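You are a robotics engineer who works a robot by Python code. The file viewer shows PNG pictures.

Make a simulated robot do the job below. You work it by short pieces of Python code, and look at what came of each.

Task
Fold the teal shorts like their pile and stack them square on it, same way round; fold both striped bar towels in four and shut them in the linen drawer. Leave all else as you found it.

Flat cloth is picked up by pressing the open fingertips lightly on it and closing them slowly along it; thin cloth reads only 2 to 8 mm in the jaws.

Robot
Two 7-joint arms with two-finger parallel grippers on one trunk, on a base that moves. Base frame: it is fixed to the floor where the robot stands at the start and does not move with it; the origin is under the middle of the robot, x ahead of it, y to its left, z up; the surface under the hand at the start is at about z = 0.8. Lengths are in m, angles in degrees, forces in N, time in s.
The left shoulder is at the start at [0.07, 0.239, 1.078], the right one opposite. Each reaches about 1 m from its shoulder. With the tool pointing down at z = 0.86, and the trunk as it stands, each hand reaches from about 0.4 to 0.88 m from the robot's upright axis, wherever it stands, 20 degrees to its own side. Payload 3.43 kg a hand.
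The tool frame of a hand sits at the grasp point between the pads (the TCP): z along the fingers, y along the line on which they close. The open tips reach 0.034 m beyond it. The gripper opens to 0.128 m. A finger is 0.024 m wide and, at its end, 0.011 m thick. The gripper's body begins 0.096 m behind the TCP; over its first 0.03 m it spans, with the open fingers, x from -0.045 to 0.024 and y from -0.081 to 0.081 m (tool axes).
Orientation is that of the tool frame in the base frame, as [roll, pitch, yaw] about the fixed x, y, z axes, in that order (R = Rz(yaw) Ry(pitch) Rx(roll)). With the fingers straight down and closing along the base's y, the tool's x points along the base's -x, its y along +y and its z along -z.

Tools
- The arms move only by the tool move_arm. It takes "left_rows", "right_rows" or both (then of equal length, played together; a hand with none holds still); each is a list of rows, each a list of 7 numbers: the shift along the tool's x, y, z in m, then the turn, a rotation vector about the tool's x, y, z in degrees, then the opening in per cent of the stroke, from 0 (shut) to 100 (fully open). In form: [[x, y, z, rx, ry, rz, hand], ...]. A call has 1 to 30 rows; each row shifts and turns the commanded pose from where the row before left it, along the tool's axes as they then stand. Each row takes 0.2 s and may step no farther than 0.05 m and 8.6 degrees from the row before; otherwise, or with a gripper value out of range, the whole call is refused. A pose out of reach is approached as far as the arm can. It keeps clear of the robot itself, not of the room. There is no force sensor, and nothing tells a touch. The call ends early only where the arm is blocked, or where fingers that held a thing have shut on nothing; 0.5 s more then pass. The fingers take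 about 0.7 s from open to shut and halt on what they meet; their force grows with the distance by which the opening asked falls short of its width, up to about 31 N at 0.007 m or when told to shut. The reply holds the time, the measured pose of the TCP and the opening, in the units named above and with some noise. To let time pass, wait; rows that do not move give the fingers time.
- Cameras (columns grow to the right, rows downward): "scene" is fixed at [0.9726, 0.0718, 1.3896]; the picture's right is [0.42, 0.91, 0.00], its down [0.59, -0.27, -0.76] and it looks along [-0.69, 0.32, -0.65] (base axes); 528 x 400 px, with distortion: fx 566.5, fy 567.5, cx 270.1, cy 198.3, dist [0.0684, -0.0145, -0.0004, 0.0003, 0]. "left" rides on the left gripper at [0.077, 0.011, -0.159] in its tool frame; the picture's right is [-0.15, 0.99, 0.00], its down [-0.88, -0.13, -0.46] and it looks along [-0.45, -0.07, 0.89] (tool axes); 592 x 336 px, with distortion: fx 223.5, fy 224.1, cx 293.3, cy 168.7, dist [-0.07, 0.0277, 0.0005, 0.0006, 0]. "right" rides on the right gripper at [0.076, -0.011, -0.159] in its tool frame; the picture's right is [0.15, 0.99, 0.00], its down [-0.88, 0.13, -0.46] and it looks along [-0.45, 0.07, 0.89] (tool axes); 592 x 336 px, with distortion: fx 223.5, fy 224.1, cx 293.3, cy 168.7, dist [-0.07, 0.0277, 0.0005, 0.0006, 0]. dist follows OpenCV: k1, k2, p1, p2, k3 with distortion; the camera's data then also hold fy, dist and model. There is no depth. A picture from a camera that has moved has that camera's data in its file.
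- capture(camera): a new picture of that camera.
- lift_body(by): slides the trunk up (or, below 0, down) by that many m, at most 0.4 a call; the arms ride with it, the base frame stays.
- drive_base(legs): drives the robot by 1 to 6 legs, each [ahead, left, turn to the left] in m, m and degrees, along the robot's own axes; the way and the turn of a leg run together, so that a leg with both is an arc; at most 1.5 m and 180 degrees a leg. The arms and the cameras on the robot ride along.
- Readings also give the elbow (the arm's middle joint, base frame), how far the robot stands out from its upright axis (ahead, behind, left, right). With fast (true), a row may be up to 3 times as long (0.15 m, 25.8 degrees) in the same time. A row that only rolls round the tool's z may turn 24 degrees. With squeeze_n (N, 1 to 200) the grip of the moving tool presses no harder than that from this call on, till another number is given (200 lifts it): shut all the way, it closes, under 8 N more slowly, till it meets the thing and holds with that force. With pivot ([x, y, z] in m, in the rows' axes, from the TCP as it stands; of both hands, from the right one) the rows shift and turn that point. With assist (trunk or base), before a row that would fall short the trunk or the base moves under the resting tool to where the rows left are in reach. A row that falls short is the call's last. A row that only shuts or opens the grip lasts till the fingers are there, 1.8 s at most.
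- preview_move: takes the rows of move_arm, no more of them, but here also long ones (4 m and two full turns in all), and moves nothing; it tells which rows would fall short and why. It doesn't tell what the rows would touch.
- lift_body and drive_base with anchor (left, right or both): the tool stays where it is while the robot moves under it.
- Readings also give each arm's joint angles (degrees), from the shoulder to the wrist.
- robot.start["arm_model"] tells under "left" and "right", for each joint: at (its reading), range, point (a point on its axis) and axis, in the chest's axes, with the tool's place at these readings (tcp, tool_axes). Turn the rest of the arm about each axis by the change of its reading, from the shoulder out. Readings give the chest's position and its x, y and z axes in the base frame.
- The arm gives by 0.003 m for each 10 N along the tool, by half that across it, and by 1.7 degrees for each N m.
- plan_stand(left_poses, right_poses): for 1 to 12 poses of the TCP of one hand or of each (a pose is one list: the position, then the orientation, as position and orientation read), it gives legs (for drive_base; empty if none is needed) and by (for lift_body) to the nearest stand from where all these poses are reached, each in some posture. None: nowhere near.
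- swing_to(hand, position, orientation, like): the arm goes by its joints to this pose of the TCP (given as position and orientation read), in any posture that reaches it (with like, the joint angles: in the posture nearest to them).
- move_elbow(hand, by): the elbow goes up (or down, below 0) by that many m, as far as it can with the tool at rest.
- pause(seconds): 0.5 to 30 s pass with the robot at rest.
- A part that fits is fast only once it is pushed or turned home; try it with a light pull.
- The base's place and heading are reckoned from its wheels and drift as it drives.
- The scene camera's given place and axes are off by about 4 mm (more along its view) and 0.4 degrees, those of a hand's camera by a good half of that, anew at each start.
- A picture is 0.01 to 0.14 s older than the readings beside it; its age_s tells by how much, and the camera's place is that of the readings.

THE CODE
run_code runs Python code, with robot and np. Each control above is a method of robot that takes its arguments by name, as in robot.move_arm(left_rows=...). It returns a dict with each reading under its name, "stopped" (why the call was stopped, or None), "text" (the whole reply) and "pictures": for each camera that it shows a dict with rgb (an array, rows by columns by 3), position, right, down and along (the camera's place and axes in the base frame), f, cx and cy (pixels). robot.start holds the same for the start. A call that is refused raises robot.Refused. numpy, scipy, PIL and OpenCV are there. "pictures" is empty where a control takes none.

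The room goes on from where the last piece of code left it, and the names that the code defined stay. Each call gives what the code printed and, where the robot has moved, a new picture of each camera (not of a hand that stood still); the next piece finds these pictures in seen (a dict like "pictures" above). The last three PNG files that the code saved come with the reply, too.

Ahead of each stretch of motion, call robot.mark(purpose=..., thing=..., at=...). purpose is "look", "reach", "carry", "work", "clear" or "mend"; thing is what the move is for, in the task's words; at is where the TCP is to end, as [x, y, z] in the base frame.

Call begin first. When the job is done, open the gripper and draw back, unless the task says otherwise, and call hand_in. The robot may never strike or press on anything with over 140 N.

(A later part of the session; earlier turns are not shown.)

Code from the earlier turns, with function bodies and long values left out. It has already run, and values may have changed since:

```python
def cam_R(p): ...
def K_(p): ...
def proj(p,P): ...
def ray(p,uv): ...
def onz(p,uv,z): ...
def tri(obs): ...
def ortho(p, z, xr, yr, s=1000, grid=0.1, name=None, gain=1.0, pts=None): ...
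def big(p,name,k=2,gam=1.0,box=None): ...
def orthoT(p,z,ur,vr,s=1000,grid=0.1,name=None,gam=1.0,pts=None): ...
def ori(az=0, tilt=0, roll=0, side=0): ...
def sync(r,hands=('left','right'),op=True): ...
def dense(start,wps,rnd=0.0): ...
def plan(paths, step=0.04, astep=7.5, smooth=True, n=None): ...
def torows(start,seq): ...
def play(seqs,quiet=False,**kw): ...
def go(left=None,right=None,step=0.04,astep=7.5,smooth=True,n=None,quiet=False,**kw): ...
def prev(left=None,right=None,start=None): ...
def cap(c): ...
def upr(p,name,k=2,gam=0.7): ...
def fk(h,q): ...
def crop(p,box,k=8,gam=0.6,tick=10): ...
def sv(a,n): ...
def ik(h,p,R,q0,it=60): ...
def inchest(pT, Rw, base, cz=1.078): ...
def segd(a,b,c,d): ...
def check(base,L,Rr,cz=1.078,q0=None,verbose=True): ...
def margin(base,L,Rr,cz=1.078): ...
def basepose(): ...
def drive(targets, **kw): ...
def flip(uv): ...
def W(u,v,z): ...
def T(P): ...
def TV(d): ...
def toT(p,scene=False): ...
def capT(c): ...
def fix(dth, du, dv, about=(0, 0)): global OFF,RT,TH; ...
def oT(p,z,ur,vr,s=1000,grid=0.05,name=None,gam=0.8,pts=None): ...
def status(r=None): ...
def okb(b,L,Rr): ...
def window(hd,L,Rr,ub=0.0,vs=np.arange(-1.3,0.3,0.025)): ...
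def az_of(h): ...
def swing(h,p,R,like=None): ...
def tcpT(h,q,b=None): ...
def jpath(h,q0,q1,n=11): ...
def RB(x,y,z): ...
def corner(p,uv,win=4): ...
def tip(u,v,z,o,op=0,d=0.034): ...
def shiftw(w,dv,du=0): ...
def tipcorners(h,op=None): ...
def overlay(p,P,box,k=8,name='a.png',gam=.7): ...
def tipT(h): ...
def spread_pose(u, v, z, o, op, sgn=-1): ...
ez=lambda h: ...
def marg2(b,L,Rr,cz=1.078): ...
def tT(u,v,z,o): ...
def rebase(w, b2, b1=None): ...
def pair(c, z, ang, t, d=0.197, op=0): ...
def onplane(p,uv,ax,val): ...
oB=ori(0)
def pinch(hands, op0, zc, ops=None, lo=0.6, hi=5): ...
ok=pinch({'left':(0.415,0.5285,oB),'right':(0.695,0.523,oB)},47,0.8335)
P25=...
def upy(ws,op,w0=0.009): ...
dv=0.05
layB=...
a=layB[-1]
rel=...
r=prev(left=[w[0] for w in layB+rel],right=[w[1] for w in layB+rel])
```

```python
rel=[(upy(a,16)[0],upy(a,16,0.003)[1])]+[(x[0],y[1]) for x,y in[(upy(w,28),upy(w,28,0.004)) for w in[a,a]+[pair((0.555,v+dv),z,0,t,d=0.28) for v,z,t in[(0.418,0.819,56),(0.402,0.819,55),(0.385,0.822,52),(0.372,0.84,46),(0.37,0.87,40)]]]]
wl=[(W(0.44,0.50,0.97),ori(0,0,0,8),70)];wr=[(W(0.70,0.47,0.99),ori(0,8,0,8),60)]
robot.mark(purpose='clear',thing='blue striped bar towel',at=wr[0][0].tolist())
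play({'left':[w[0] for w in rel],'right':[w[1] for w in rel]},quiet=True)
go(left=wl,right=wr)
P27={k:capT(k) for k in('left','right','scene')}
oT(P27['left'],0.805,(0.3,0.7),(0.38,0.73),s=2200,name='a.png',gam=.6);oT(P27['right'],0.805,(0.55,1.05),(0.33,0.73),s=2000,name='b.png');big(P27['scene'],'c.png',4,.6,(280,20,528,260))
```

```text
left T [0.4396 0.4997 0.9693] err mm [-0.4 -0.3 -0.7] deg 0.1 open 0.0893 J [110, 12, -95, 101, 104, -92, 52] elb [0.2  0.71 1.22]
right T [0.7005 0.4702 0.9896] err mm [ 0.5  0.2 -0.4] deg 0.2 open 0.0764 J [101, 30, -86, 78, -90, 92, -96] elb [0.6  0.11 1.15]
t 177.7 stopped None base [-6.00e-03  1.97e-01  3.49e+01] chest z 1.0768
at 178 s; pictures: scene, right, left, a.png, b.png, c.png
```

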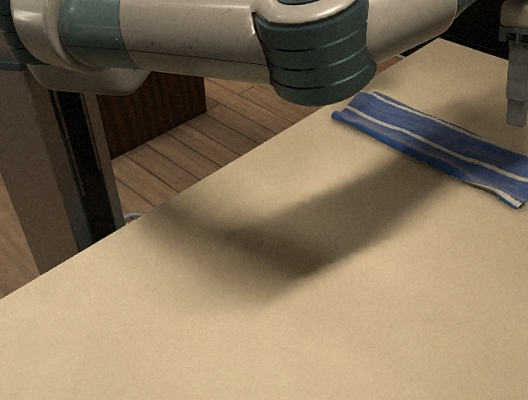

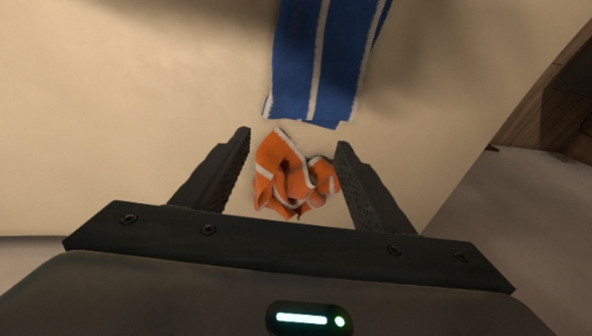

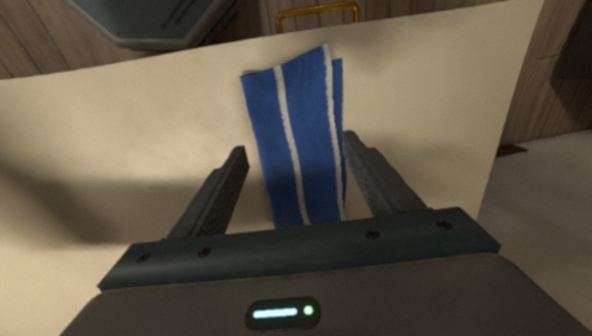

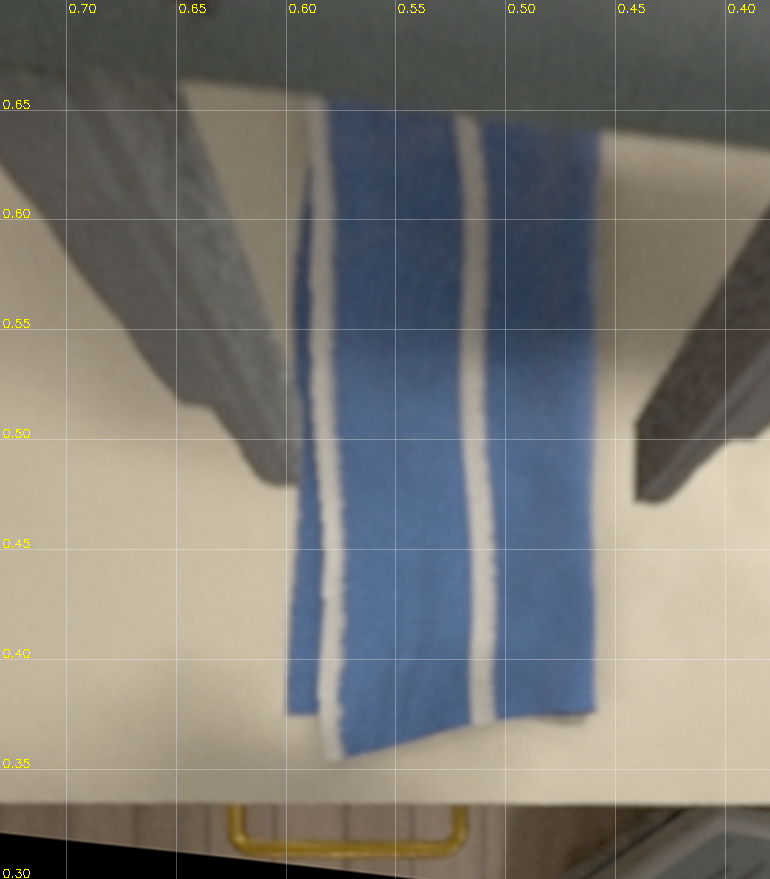

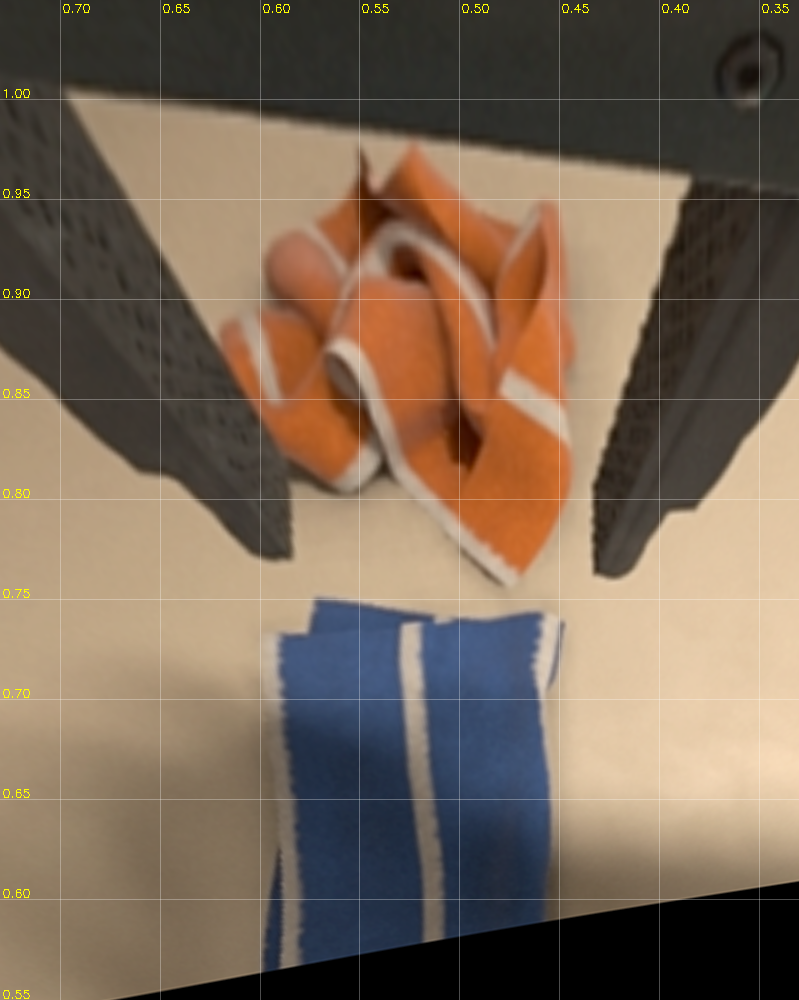

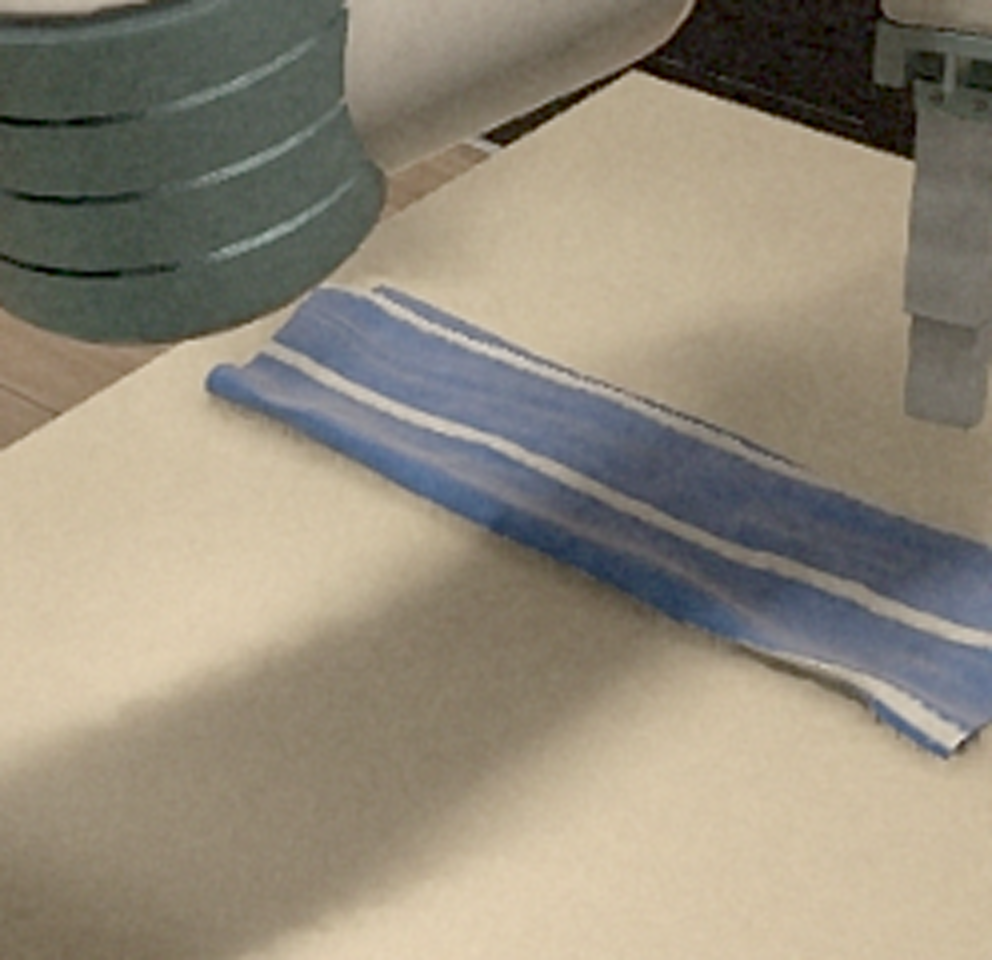

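```python
a1=crop(P27['right'],(240,115,350,230),8,.8);a2=crop(P25['right'],(125,135,260,225),8,.8);sv(a1,'a.png');sv(a2,'b.png')
print(tri([(P27['right'],(276,128)),(P25['right'],(159,153.5))]))
```

```text
(array([0.75474773, 0.47369709, 0.81011129]), [0.001639173040241585, 0.0016391730402416614])
at 178 s; pictures: a.png, b.png
```

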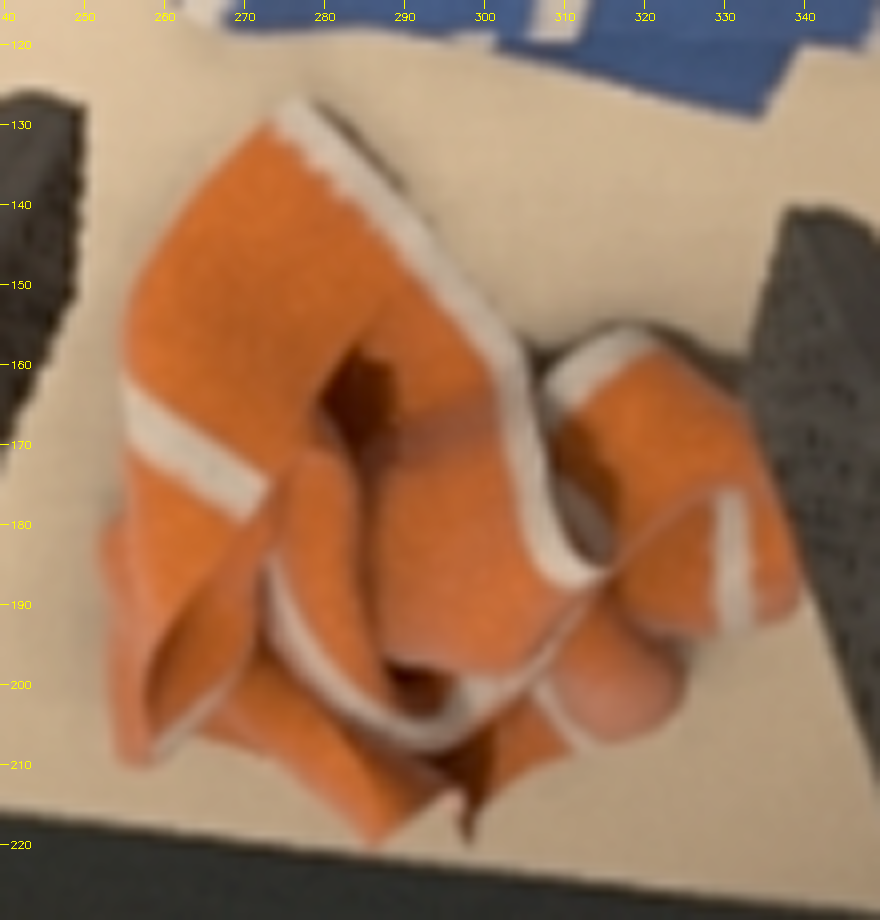

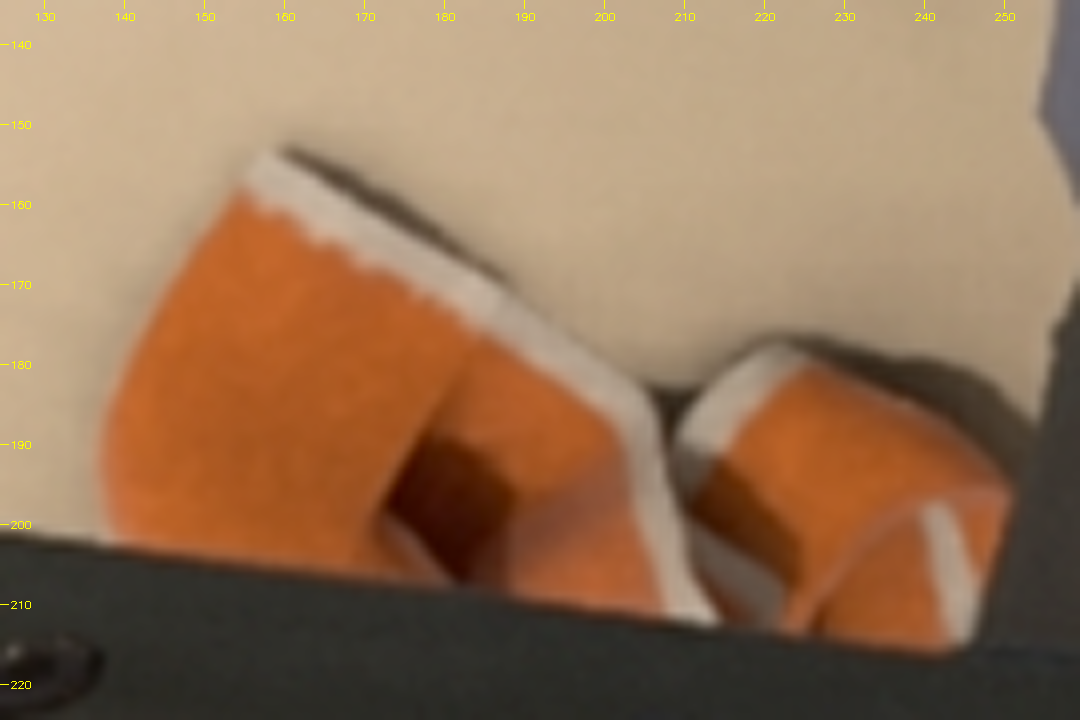

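```python
oA=ori(9)
hang=[tip(0.80,0.47,0.90,oA),tip(0.82,0.45,1.02,ori(-25,-15)),tip(0.80,0.42,1.15,ori(-65,-38)),tip(0.74,0.38,1.31,ori(-100,-60))]
r=prev(right=[(W(0.784,0.478,0.88),oA,30),(W(0.784,0.478,0.834),oA,30)]+hang)
if 'every row' in r['text']:
    robot.mark(purpose='reach',thing='orange striped bar towel, free corner',at=W(0.784,0.478,0.834).tolist())
    go(right=[(W(0.783,0.478,0.885),oA,30)],step=.035)
    P28={'right':capT('right')}
    oT(P28['right'],0.808,(0.7,0.9),(0.38,0.6),s=3500,name='a.png',pts=tipcorners('right'))
```

```text
right hand would fall short: row 4, 5, 6 (row 4: the arm is stretched; short by 0.1 m and 29.0 degrees; another posture of the arm reaches the last pose; with assist the robot looks for a place from which the rows are in reach)
at 178 s; pictures: scene
```

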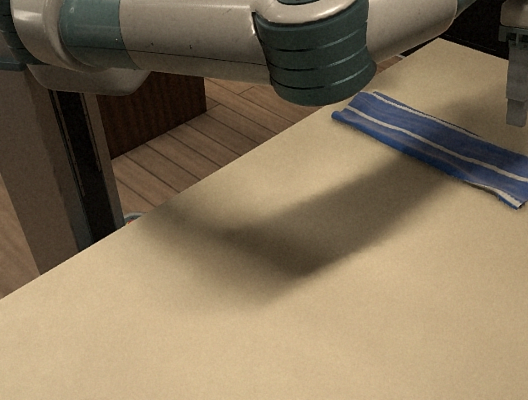

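```python
hang=[tip(0.788,0.465,0.89,ori(0)),tip(0.80,0.40,0.98,ori(-50,0)),tip(0.81,0.35,1.10,ori(-95,-25)),tip(0.77,0.30,1.31,ori(-105,-60))]
r=prev(right=[(W(0.784,0.478,0.88),oA,30),(W(0.784,0.478,0.834),oA,30)]+hang)
if 'every row' in r['text']:
    robot.mark(purpose='reach',thing='orange striped bar towel, free corner',at=W(0.784,0.478,0.834).tolist())
    go(right=[(W(0.783,0.478,0.885),oA,30)],step=.035)
    P28={'right':capT('right')}
    oT(P28['right'],0.808,(0.7,0.9),(0.38,0.6),s=3500,name='a.png',pts=tipcorners('right'))
```

```text
every row is in reach
left T [0.4395 0.5001 0.9693] err mm [-0.5  0.1 -0.7] deg 0.1 open 0.0893 J [110, 12, -95, 101, 104, -92, 52] elb [0.2  0.71 1.22]
right T [0.7835 0.4784 0.8844] err mm [ 0.5  0.4 -0.6] deg 0.1 open 0.0386 J [94, 18, -89, 42, -89, 93, -129] elb [0.58 0.2  1.1 ]
t 180.2 stopped None base [-6.00e-03  1.97e-01  3.49e+01] chest z 1.0768
at 180 s; pictures: scene, right, a.png
```

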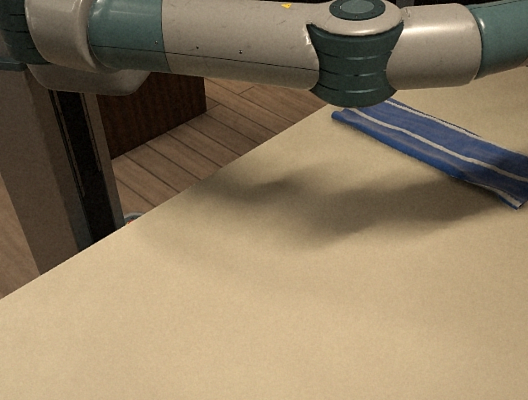

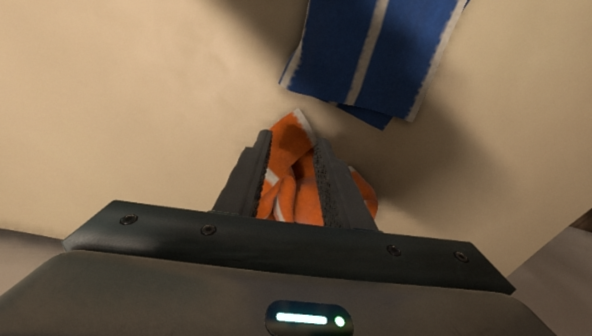

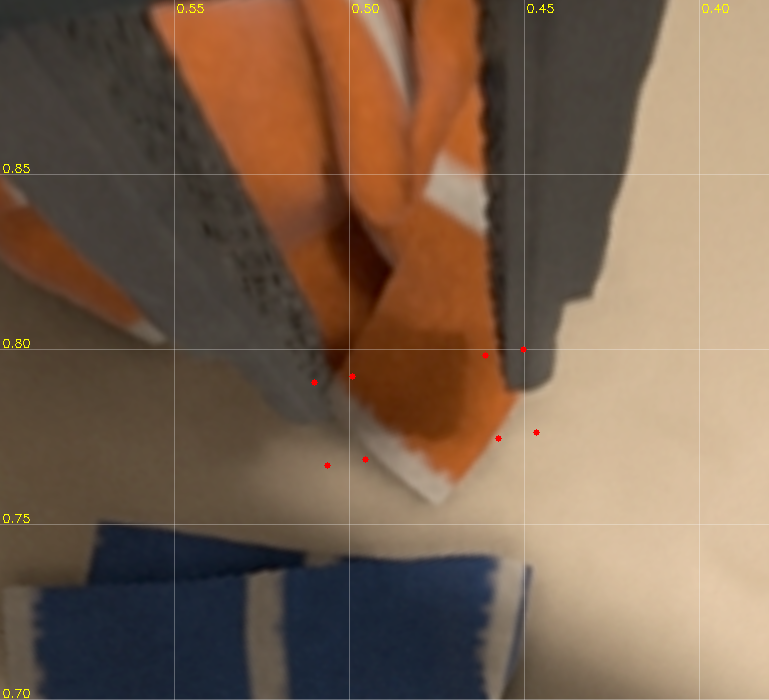

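```python
ok=pinch({'right':(0.786,0.4775,oA)},30,0.8335,ops=[24,18,12,0,0])
if ok:
    robot.mark(purpose='carry',thing='orange striped bar towel, to hang it out',at=hang[-1][0].tolist())
    go(right=hang[:2],step=0.025,astep=7)
    P29={k:capT(k) for k in('left','right','scene')}
    big(P29['left'],'b.png',2,.6);big(P29['right'],'c.png',2,.6)
```

```text
left T [0.4391 0.4998 0.9697] err mm [-0.9 -0.2 -0.3] deg 0.1 open 0.0893 J [110, 12, -95, 101, 104, -92, 52] elb [0.2  0.71 1.22]
right T [0.7865 0.4776 0.8365] err mm [0.5 0.1 3. ] deg 0.3 open 0.0386 J [90, 18, -90, 42, -90, 90, -129] elb [0.58 0.2  1.08]
t 181.4 stopped None base [-6.00e-03  1.97e-01  3.49e+01] chest z 1.0769
left T [0.4391 0.5    0.9696] err mm [-0.9  0.  -0.4] deg 0.1 open 0.0893 J [110, 12, -95, 101, 104, -92, 52] elb [0.2  0.71 1.22]
right T [0.7863 0.4785 0.8366] err mm [0.3 1.  3.1] deg 0.2 open 0.0043 J [90, 17, -90, 41, -90, 90, -130] elb [0.58 0.2  1.08]
t 188.1 stopped None base [-6.00e-03  1.97e-01  3.49e+01] chest z 1.0768
left T [0.4401 0.5001 0.9692] err mm [ 0.1  0.1 -0.8] deg 0.1 open 0.0893 J [110, 12, -95, 101, 104, -92, 52] elb [0.2  0.71 1.22]
right T [0.7998 0.3992 1.0143] err mm [-0.2 -0.8  0.3] deg 0.2 open 0.0023 J [103, 26, -88, 48, -87, 104, -72] elb [0.59 0.14 1.17]
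t 191.3 stopped None base [-6.00e-03  1.97e-01  3.49e+01] chest z 1.0768
at 191 s; pictures: scene, right, b.png, c.png
```

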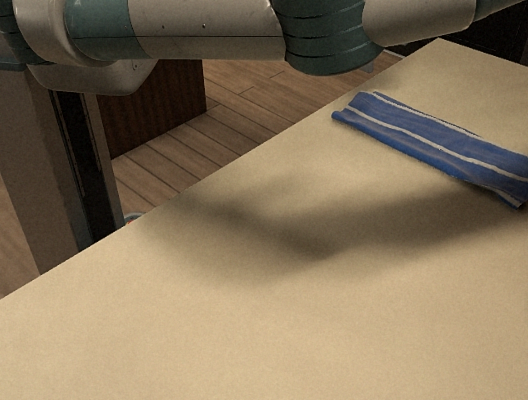

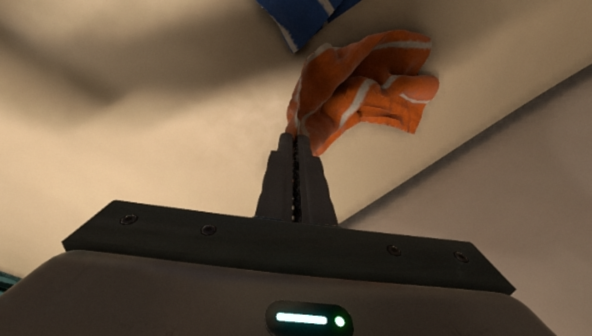

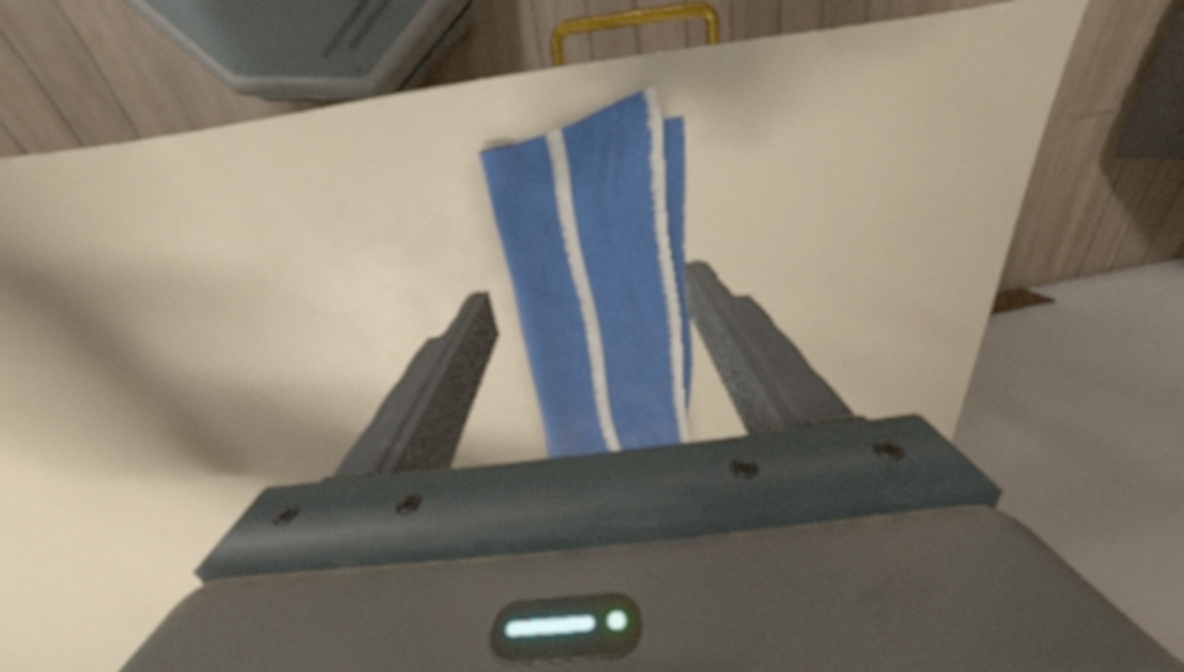

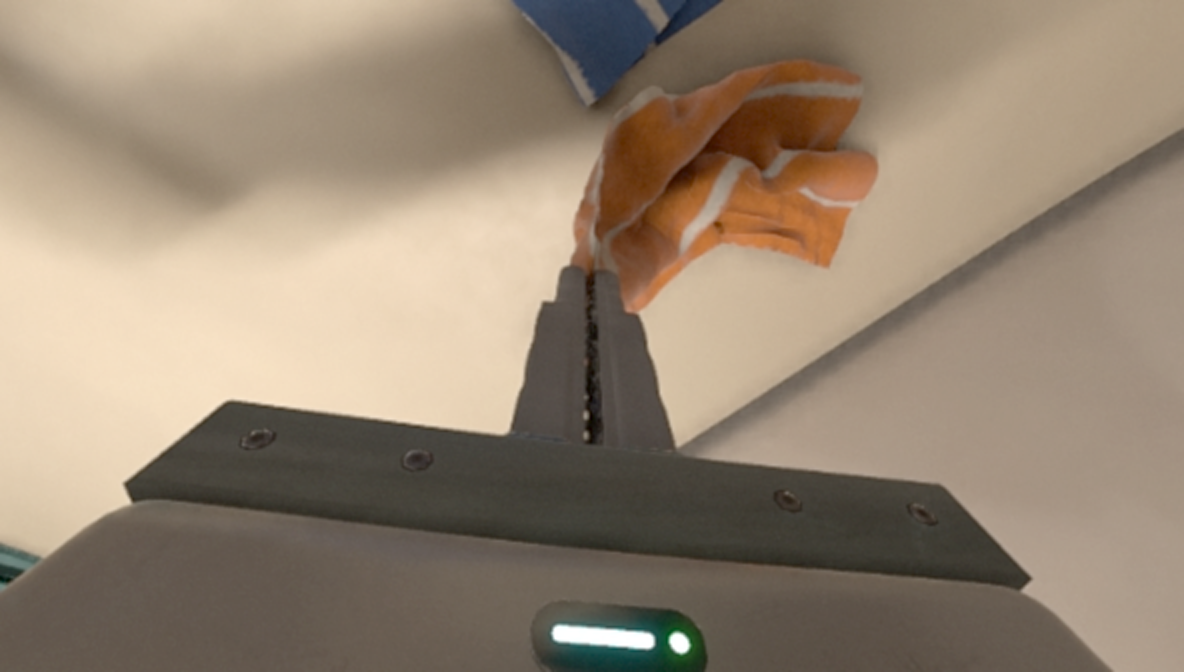

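```python
B3=(-0.08,0.12,5)
hA=tip(0.62,0.0,1.315,ori(-135,-60))
wr=[hang[2],tip(0.77,0.37,1.27,ori(-103,-52)),rebase(hA,B3)]
lookL=tip(0.47,0.30,0.99,ori(120,-62),60)
wl=[(W(0.38,0.56,1.0),ori(50,0),60),(W(0.32,0.62,1.02),ori(100,-25),60),rebase(lookL,B3)]
print([T(w[0]).round(2) for w in wr+wl])
r=prev(left=wl,right=wr)
```

```text
[array([0.81, 0.34, 1.13]), array([0.76, 0.34, 1.29]), array([0.65, 0.41, 1.33]), array([0.38, 0.56, 1.  ]), array([0.32, 0.62, 1.02]), array([0.36, 0.64, 1.01])]
every row is in reach
at 191 s; pictures: scene
```

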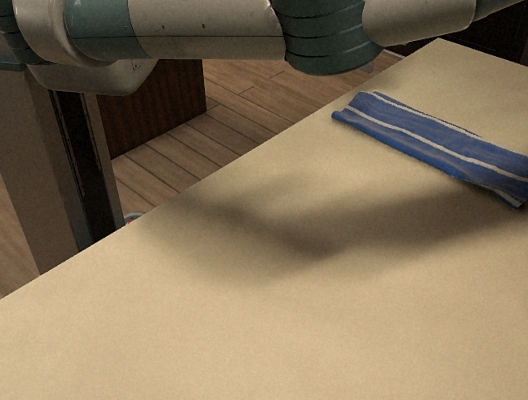

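```python
lookL=tip(0.48,0.27,0.98,ori(125,-78),60)
wl=[(W(0.39,0.55,1.0),ori(50,0),60),(W(0.36,0.60,1.02),ori(110,-30),60),rebase(lookL,B3)]
r=prev(left=wl,right=wr)
if 'every row' in r['text']:
    robot.mark(purpose='carry',thing='orange striped bar towel, to hang it out',at=hA[0].tolist())
    go(left=wl,right=wr,step=0.035,astep=8)
    drive([B3])
    P30={k:capT(k) for k in('left','right','scene')}
    big(P30['scene'],'a.png',2,.7);big(P30['left'],'b.png',2,.6);big(P30['right'],'c.png',2,.6)
```

```text
every row is in reach
left T [0.3756 0.6201 0.9862] err mm [ 1.1 -0.4 -0.9] deg 0.2 open 0.0784 J [125, 56, -143, 132, 112, 18, 160] elb [-0.1   0.84  1.2 ]
right T [0.653  0.4128 1.3321] err mm [ 0.  -0.9  0.1] deg 0.1 open 0.0023 J [117, 47, -69, 92, -81, 71, 14] elb [ 0.58 -0.04  1.23]
t 198.4 stopped None base [-6.00e-03  1.97e-01  3.49e+01] chest z 1.0755
left T [0.461  0.2926 0.9868] err mm [0. 0. 0.] deg 0.0 open 0.0784 J [125, 56, -143, 132, 112, 18, 160] elb [0.16 0.72 1.2 ]
right T [ 0.5982 -0.0252  1.332 ] err mm [0. 0. 0.] deg 0.0 open 0.0023 J [117, 47, -69, 92, -81, 71, 14] elb [ 0.31 -0.38  1.23]
t 200.7 stopped None base [-0.085  0.115  5.3  ] chest z 1.0755
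base T [-0.085  0.115  5.3  ]
at 201 s; pictures: scene, right, left, a.png, b.png, c.png
```

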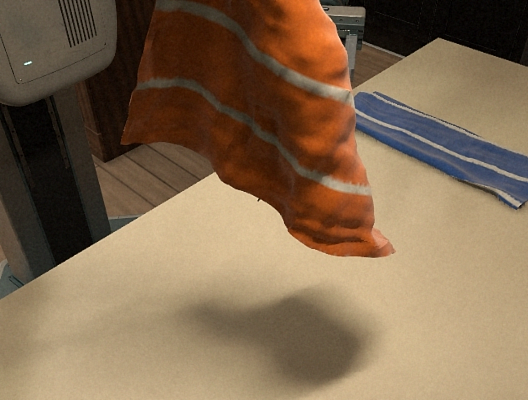

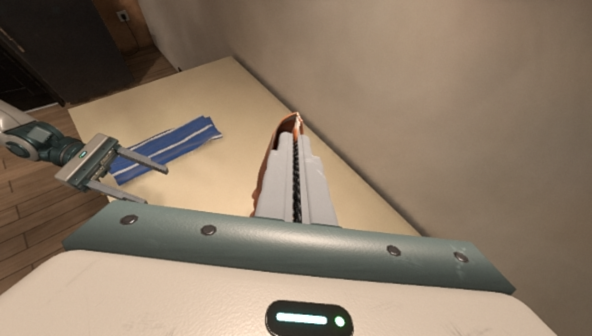

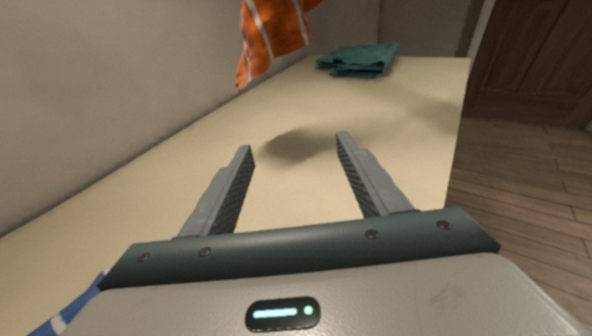

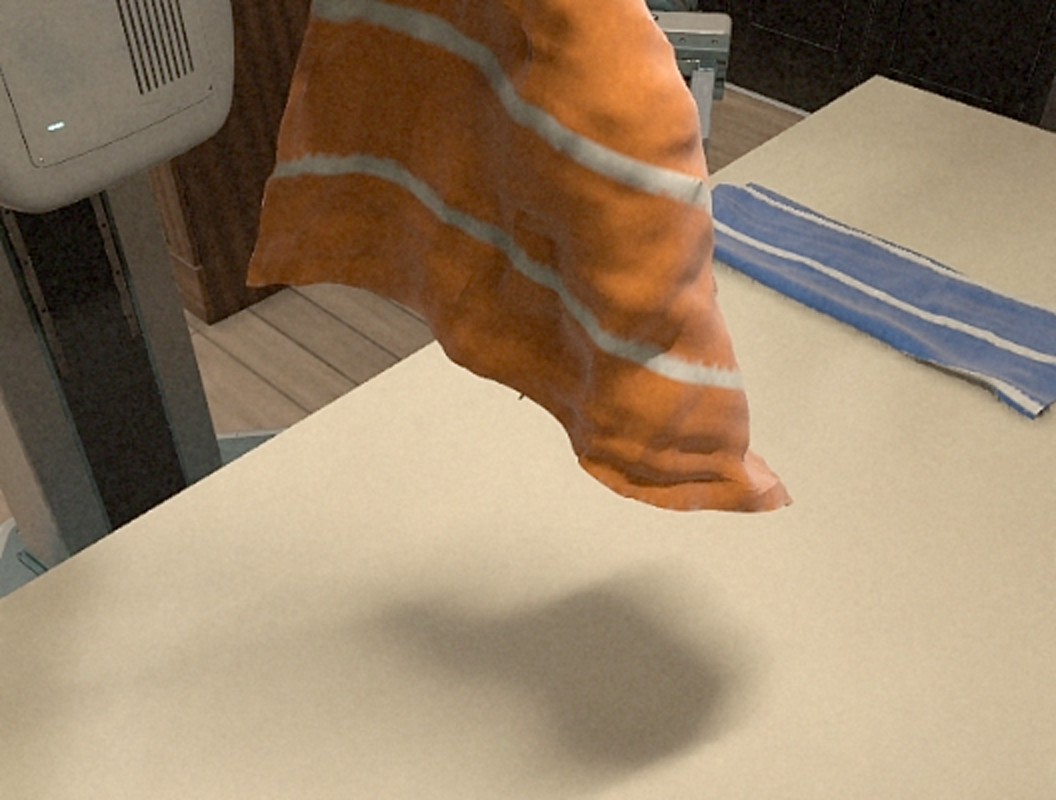

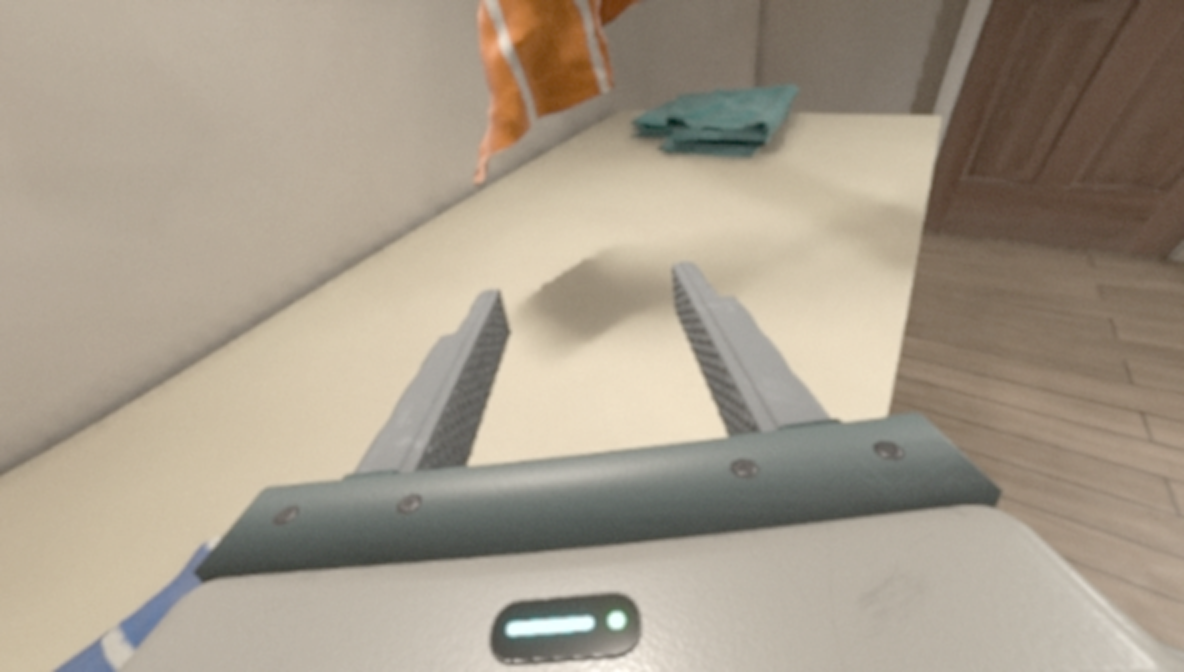

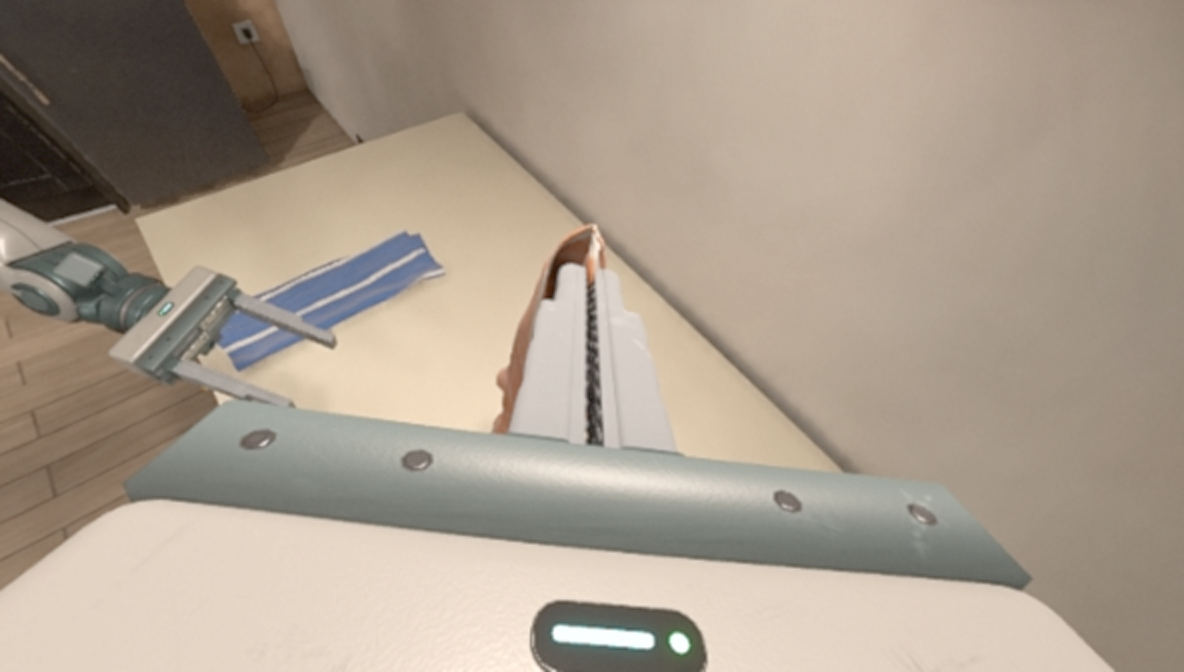

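```python
sv(crop(P30['left'],(220,0,340,100),9,.6),'a.png');sv(crop(P30['scene'],(100,0,420,270),4,.6,20),'b.png')
sc,pl=P30['scene'],P30['left']
print('C',tri([(sc,(395,252)),(pl,(239,91))]))
print('D?',tri([(sc,(259,200)),(pl,(305,45))]))
print('stripe1',tri([(sc,(371,190)),(pl,(247,8))]))
print('table',onz(pl,[(469,57),(447,200),(315,56),(0,237)],0.8).round(3),onz(P30['right'],[(67,108),(232,56),(420,234),(108,200)],0.8).round(3))
print(tipT('right'),tipcorners('left').round(3))
```

```text
C (array([0.72879688, 0.10412804, 0.95071224]), [0.0036484945047020887, 0.0036484945047021923])
D? (array([0.61394238, 0.01712187, 1.01180121]), [0.001413095205511751, 0.0014130952055116154])
stripe1 (array([0.73159107, 0.02786794, 1.08335871]), [0.0055733052625801405, 0.005573305262579807])
table [[ 0.335 -0.736  0.8  ]
 [ 0.329  0.087  0.8  ]
 [ 1.014 -0.711  0.8  ]
 [ 1.048  0.544  0.8  ]] [[ 0.33   0.926  0.8  ]
 [ 1.059  0.903  0.8  ]
 [ 1.049 -0.264  0.8  ]
 [ 0.326  0.443  0.8  ]]
[ 0.61900587 -0.00437588  1.31494866] [[0.511 0.29  0.968]
 [0.514 0.286 0.991]
 [0.52  0.296 0.968]
 [0.523 0.292 0.991]
 [0.447 0.245 0.968]
 [0.449 0.241 0.991]
 [0.438 0.239 0.968]
 [0.44  0.234 0.991]]
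at 201 s; pictures: a.png, b.png
```

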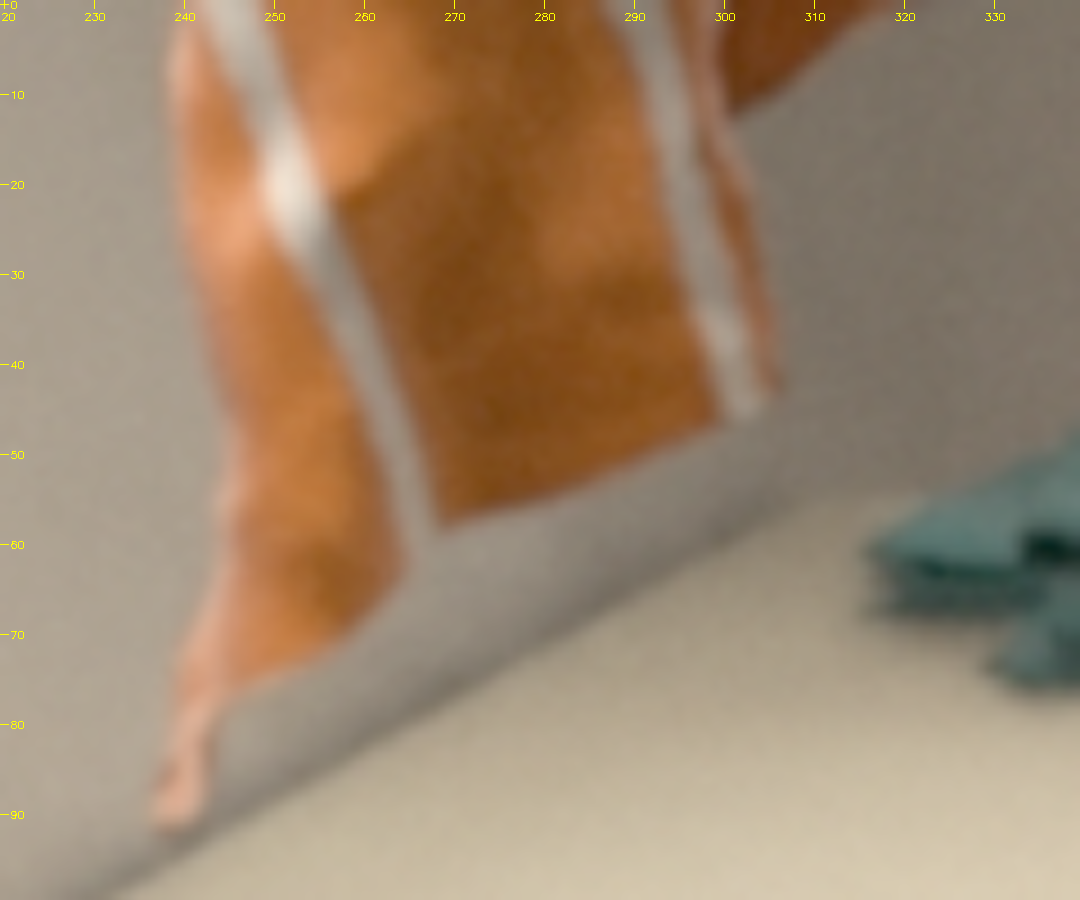

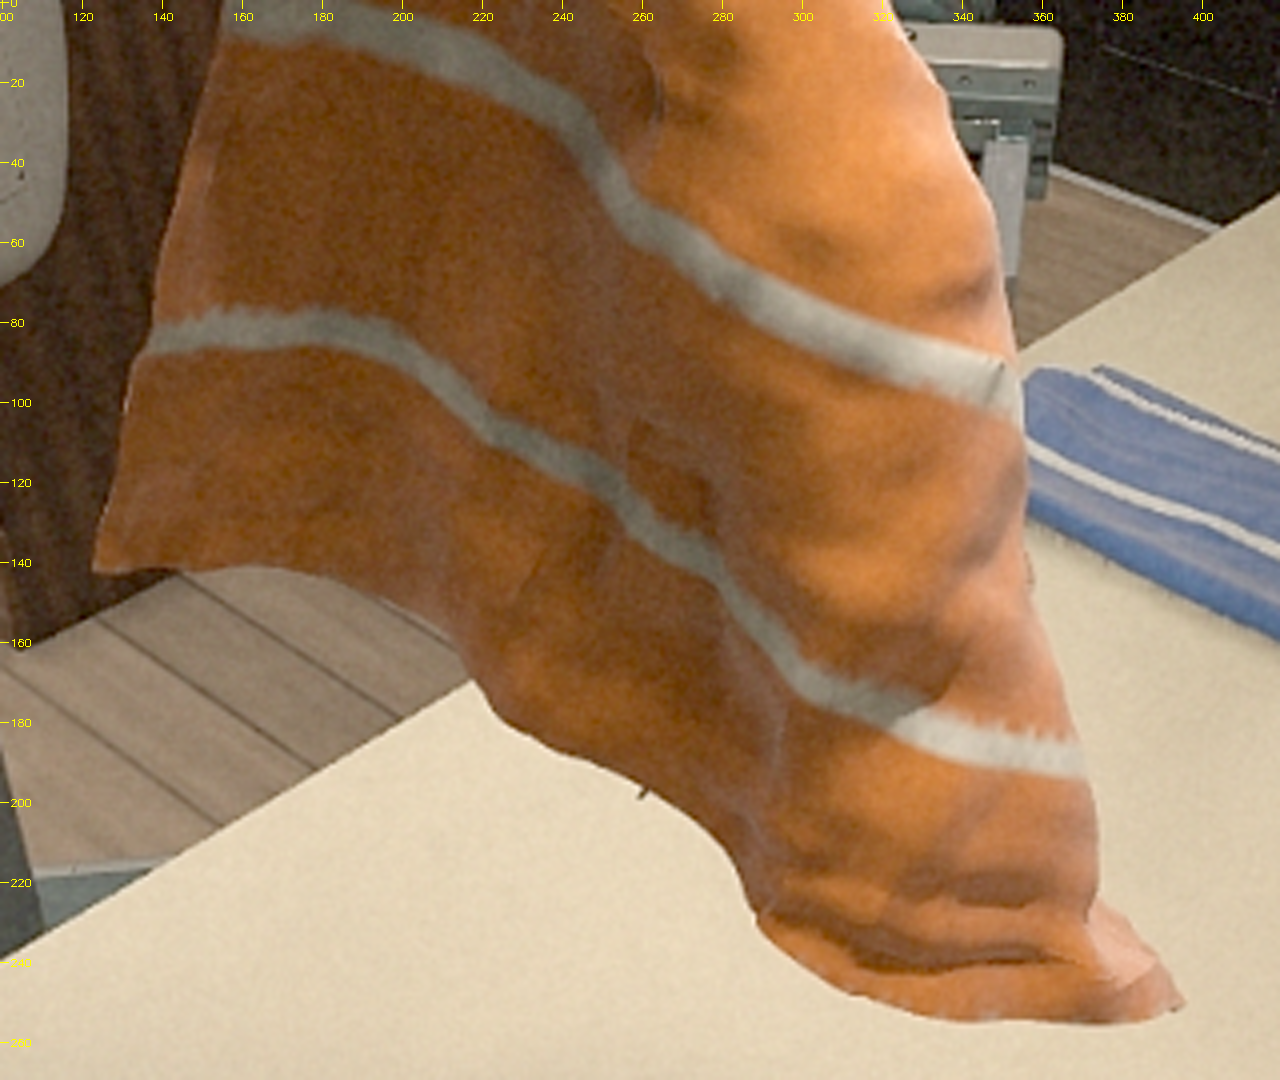

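```python
A=tipT('right');d=ray(P30['scene'],[(122,143)])[0];o=P30['scene']['position']
for t in np.arange(0.4,0.62,0.03): X=o+d*t;print(X.round(3),round(np.linalg.norm(X-A),3))
wr=[tip(0.68,0.04,1.29,ori(-165,-55)),tip(0.74,0.09,1.26,ori(-198,-50))]
wl=[tip(0.48,0.22,1.0,ori(145,-85),60),tip(0.53,0.15,1.03,ori(165,-90),55)]
prev(left=wl+[tip(0.68,0.11,1.03,ori(165,-88),55)],right=wr+[wr[-1]])
```

```text
[ 0.637 -0.134  1.169] 0.196
[ 0.615 -0.122  1.153] 0.201
[ 0.593 -0.11   1.136] 0.209
[ 0.572 -0.098  1.119] 0.222
[ 0.55  -0.086  1.103] 0.237
[ 0.528 -0.074  1.086] 0.256
[ 0.506 -0.062  1.07 ] 0.276
[ 0.484 -0.049  1.053] 0.298
left hand would fall short: row 1, 2, 3 (row 1: joint 4 at its end (1 is at the shoulder); short by 0.01 m and 4.0 degrees; another posture of the arm reaches the last pose; with assist the robot looks for a place from which the rows are in reach)
at 204 s; pictures: scene
```

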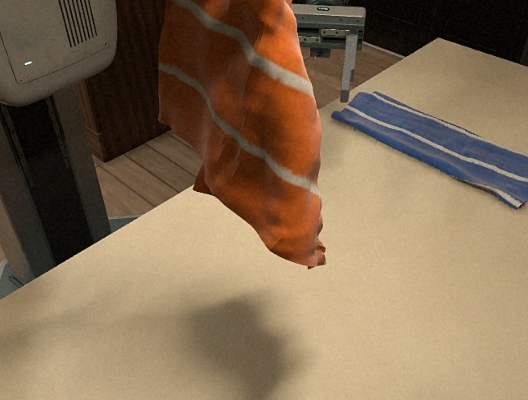

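```python
def omask(p):
    a=p['rgb'].astype(int);return (a[...,0]>1.7*a[...,1])&(a[...,0]>60)&(a[...,0]>3*a[...,2])
prevm=None
for i in range(5):
    p=capT('scene');m=omask(p);ys,xs=np.nonzero(m);print(i,m.sum(),xs.mean().round(1),xs.min(),xs.max(),ys.max())
    if prevm is not None and (m^prevm).sum()<500: break
    prevm=m;robot.pause(seconds=0.7)
P31={k:capT(k) for k in('left','right','scene')}
sv(crop(P31['scene'],(100,0,420,290),3,.6,20),'a.png');sv(crop(P31['left'],(200,0,380,120),6,.6),'b.png');sv(crop(P31['right'],(230,90,350,230),7,.6),'c.png')
```

```text
0 20500 252.2 157 322 270
1 20970 249.5 159 319 270
2 21799 250.4 156 323 265
3 21835 249.9 157 322 265
4 21556 249.9 157 321 268
at 209 s; pictures: scene, a.png, b.png, c.png
```

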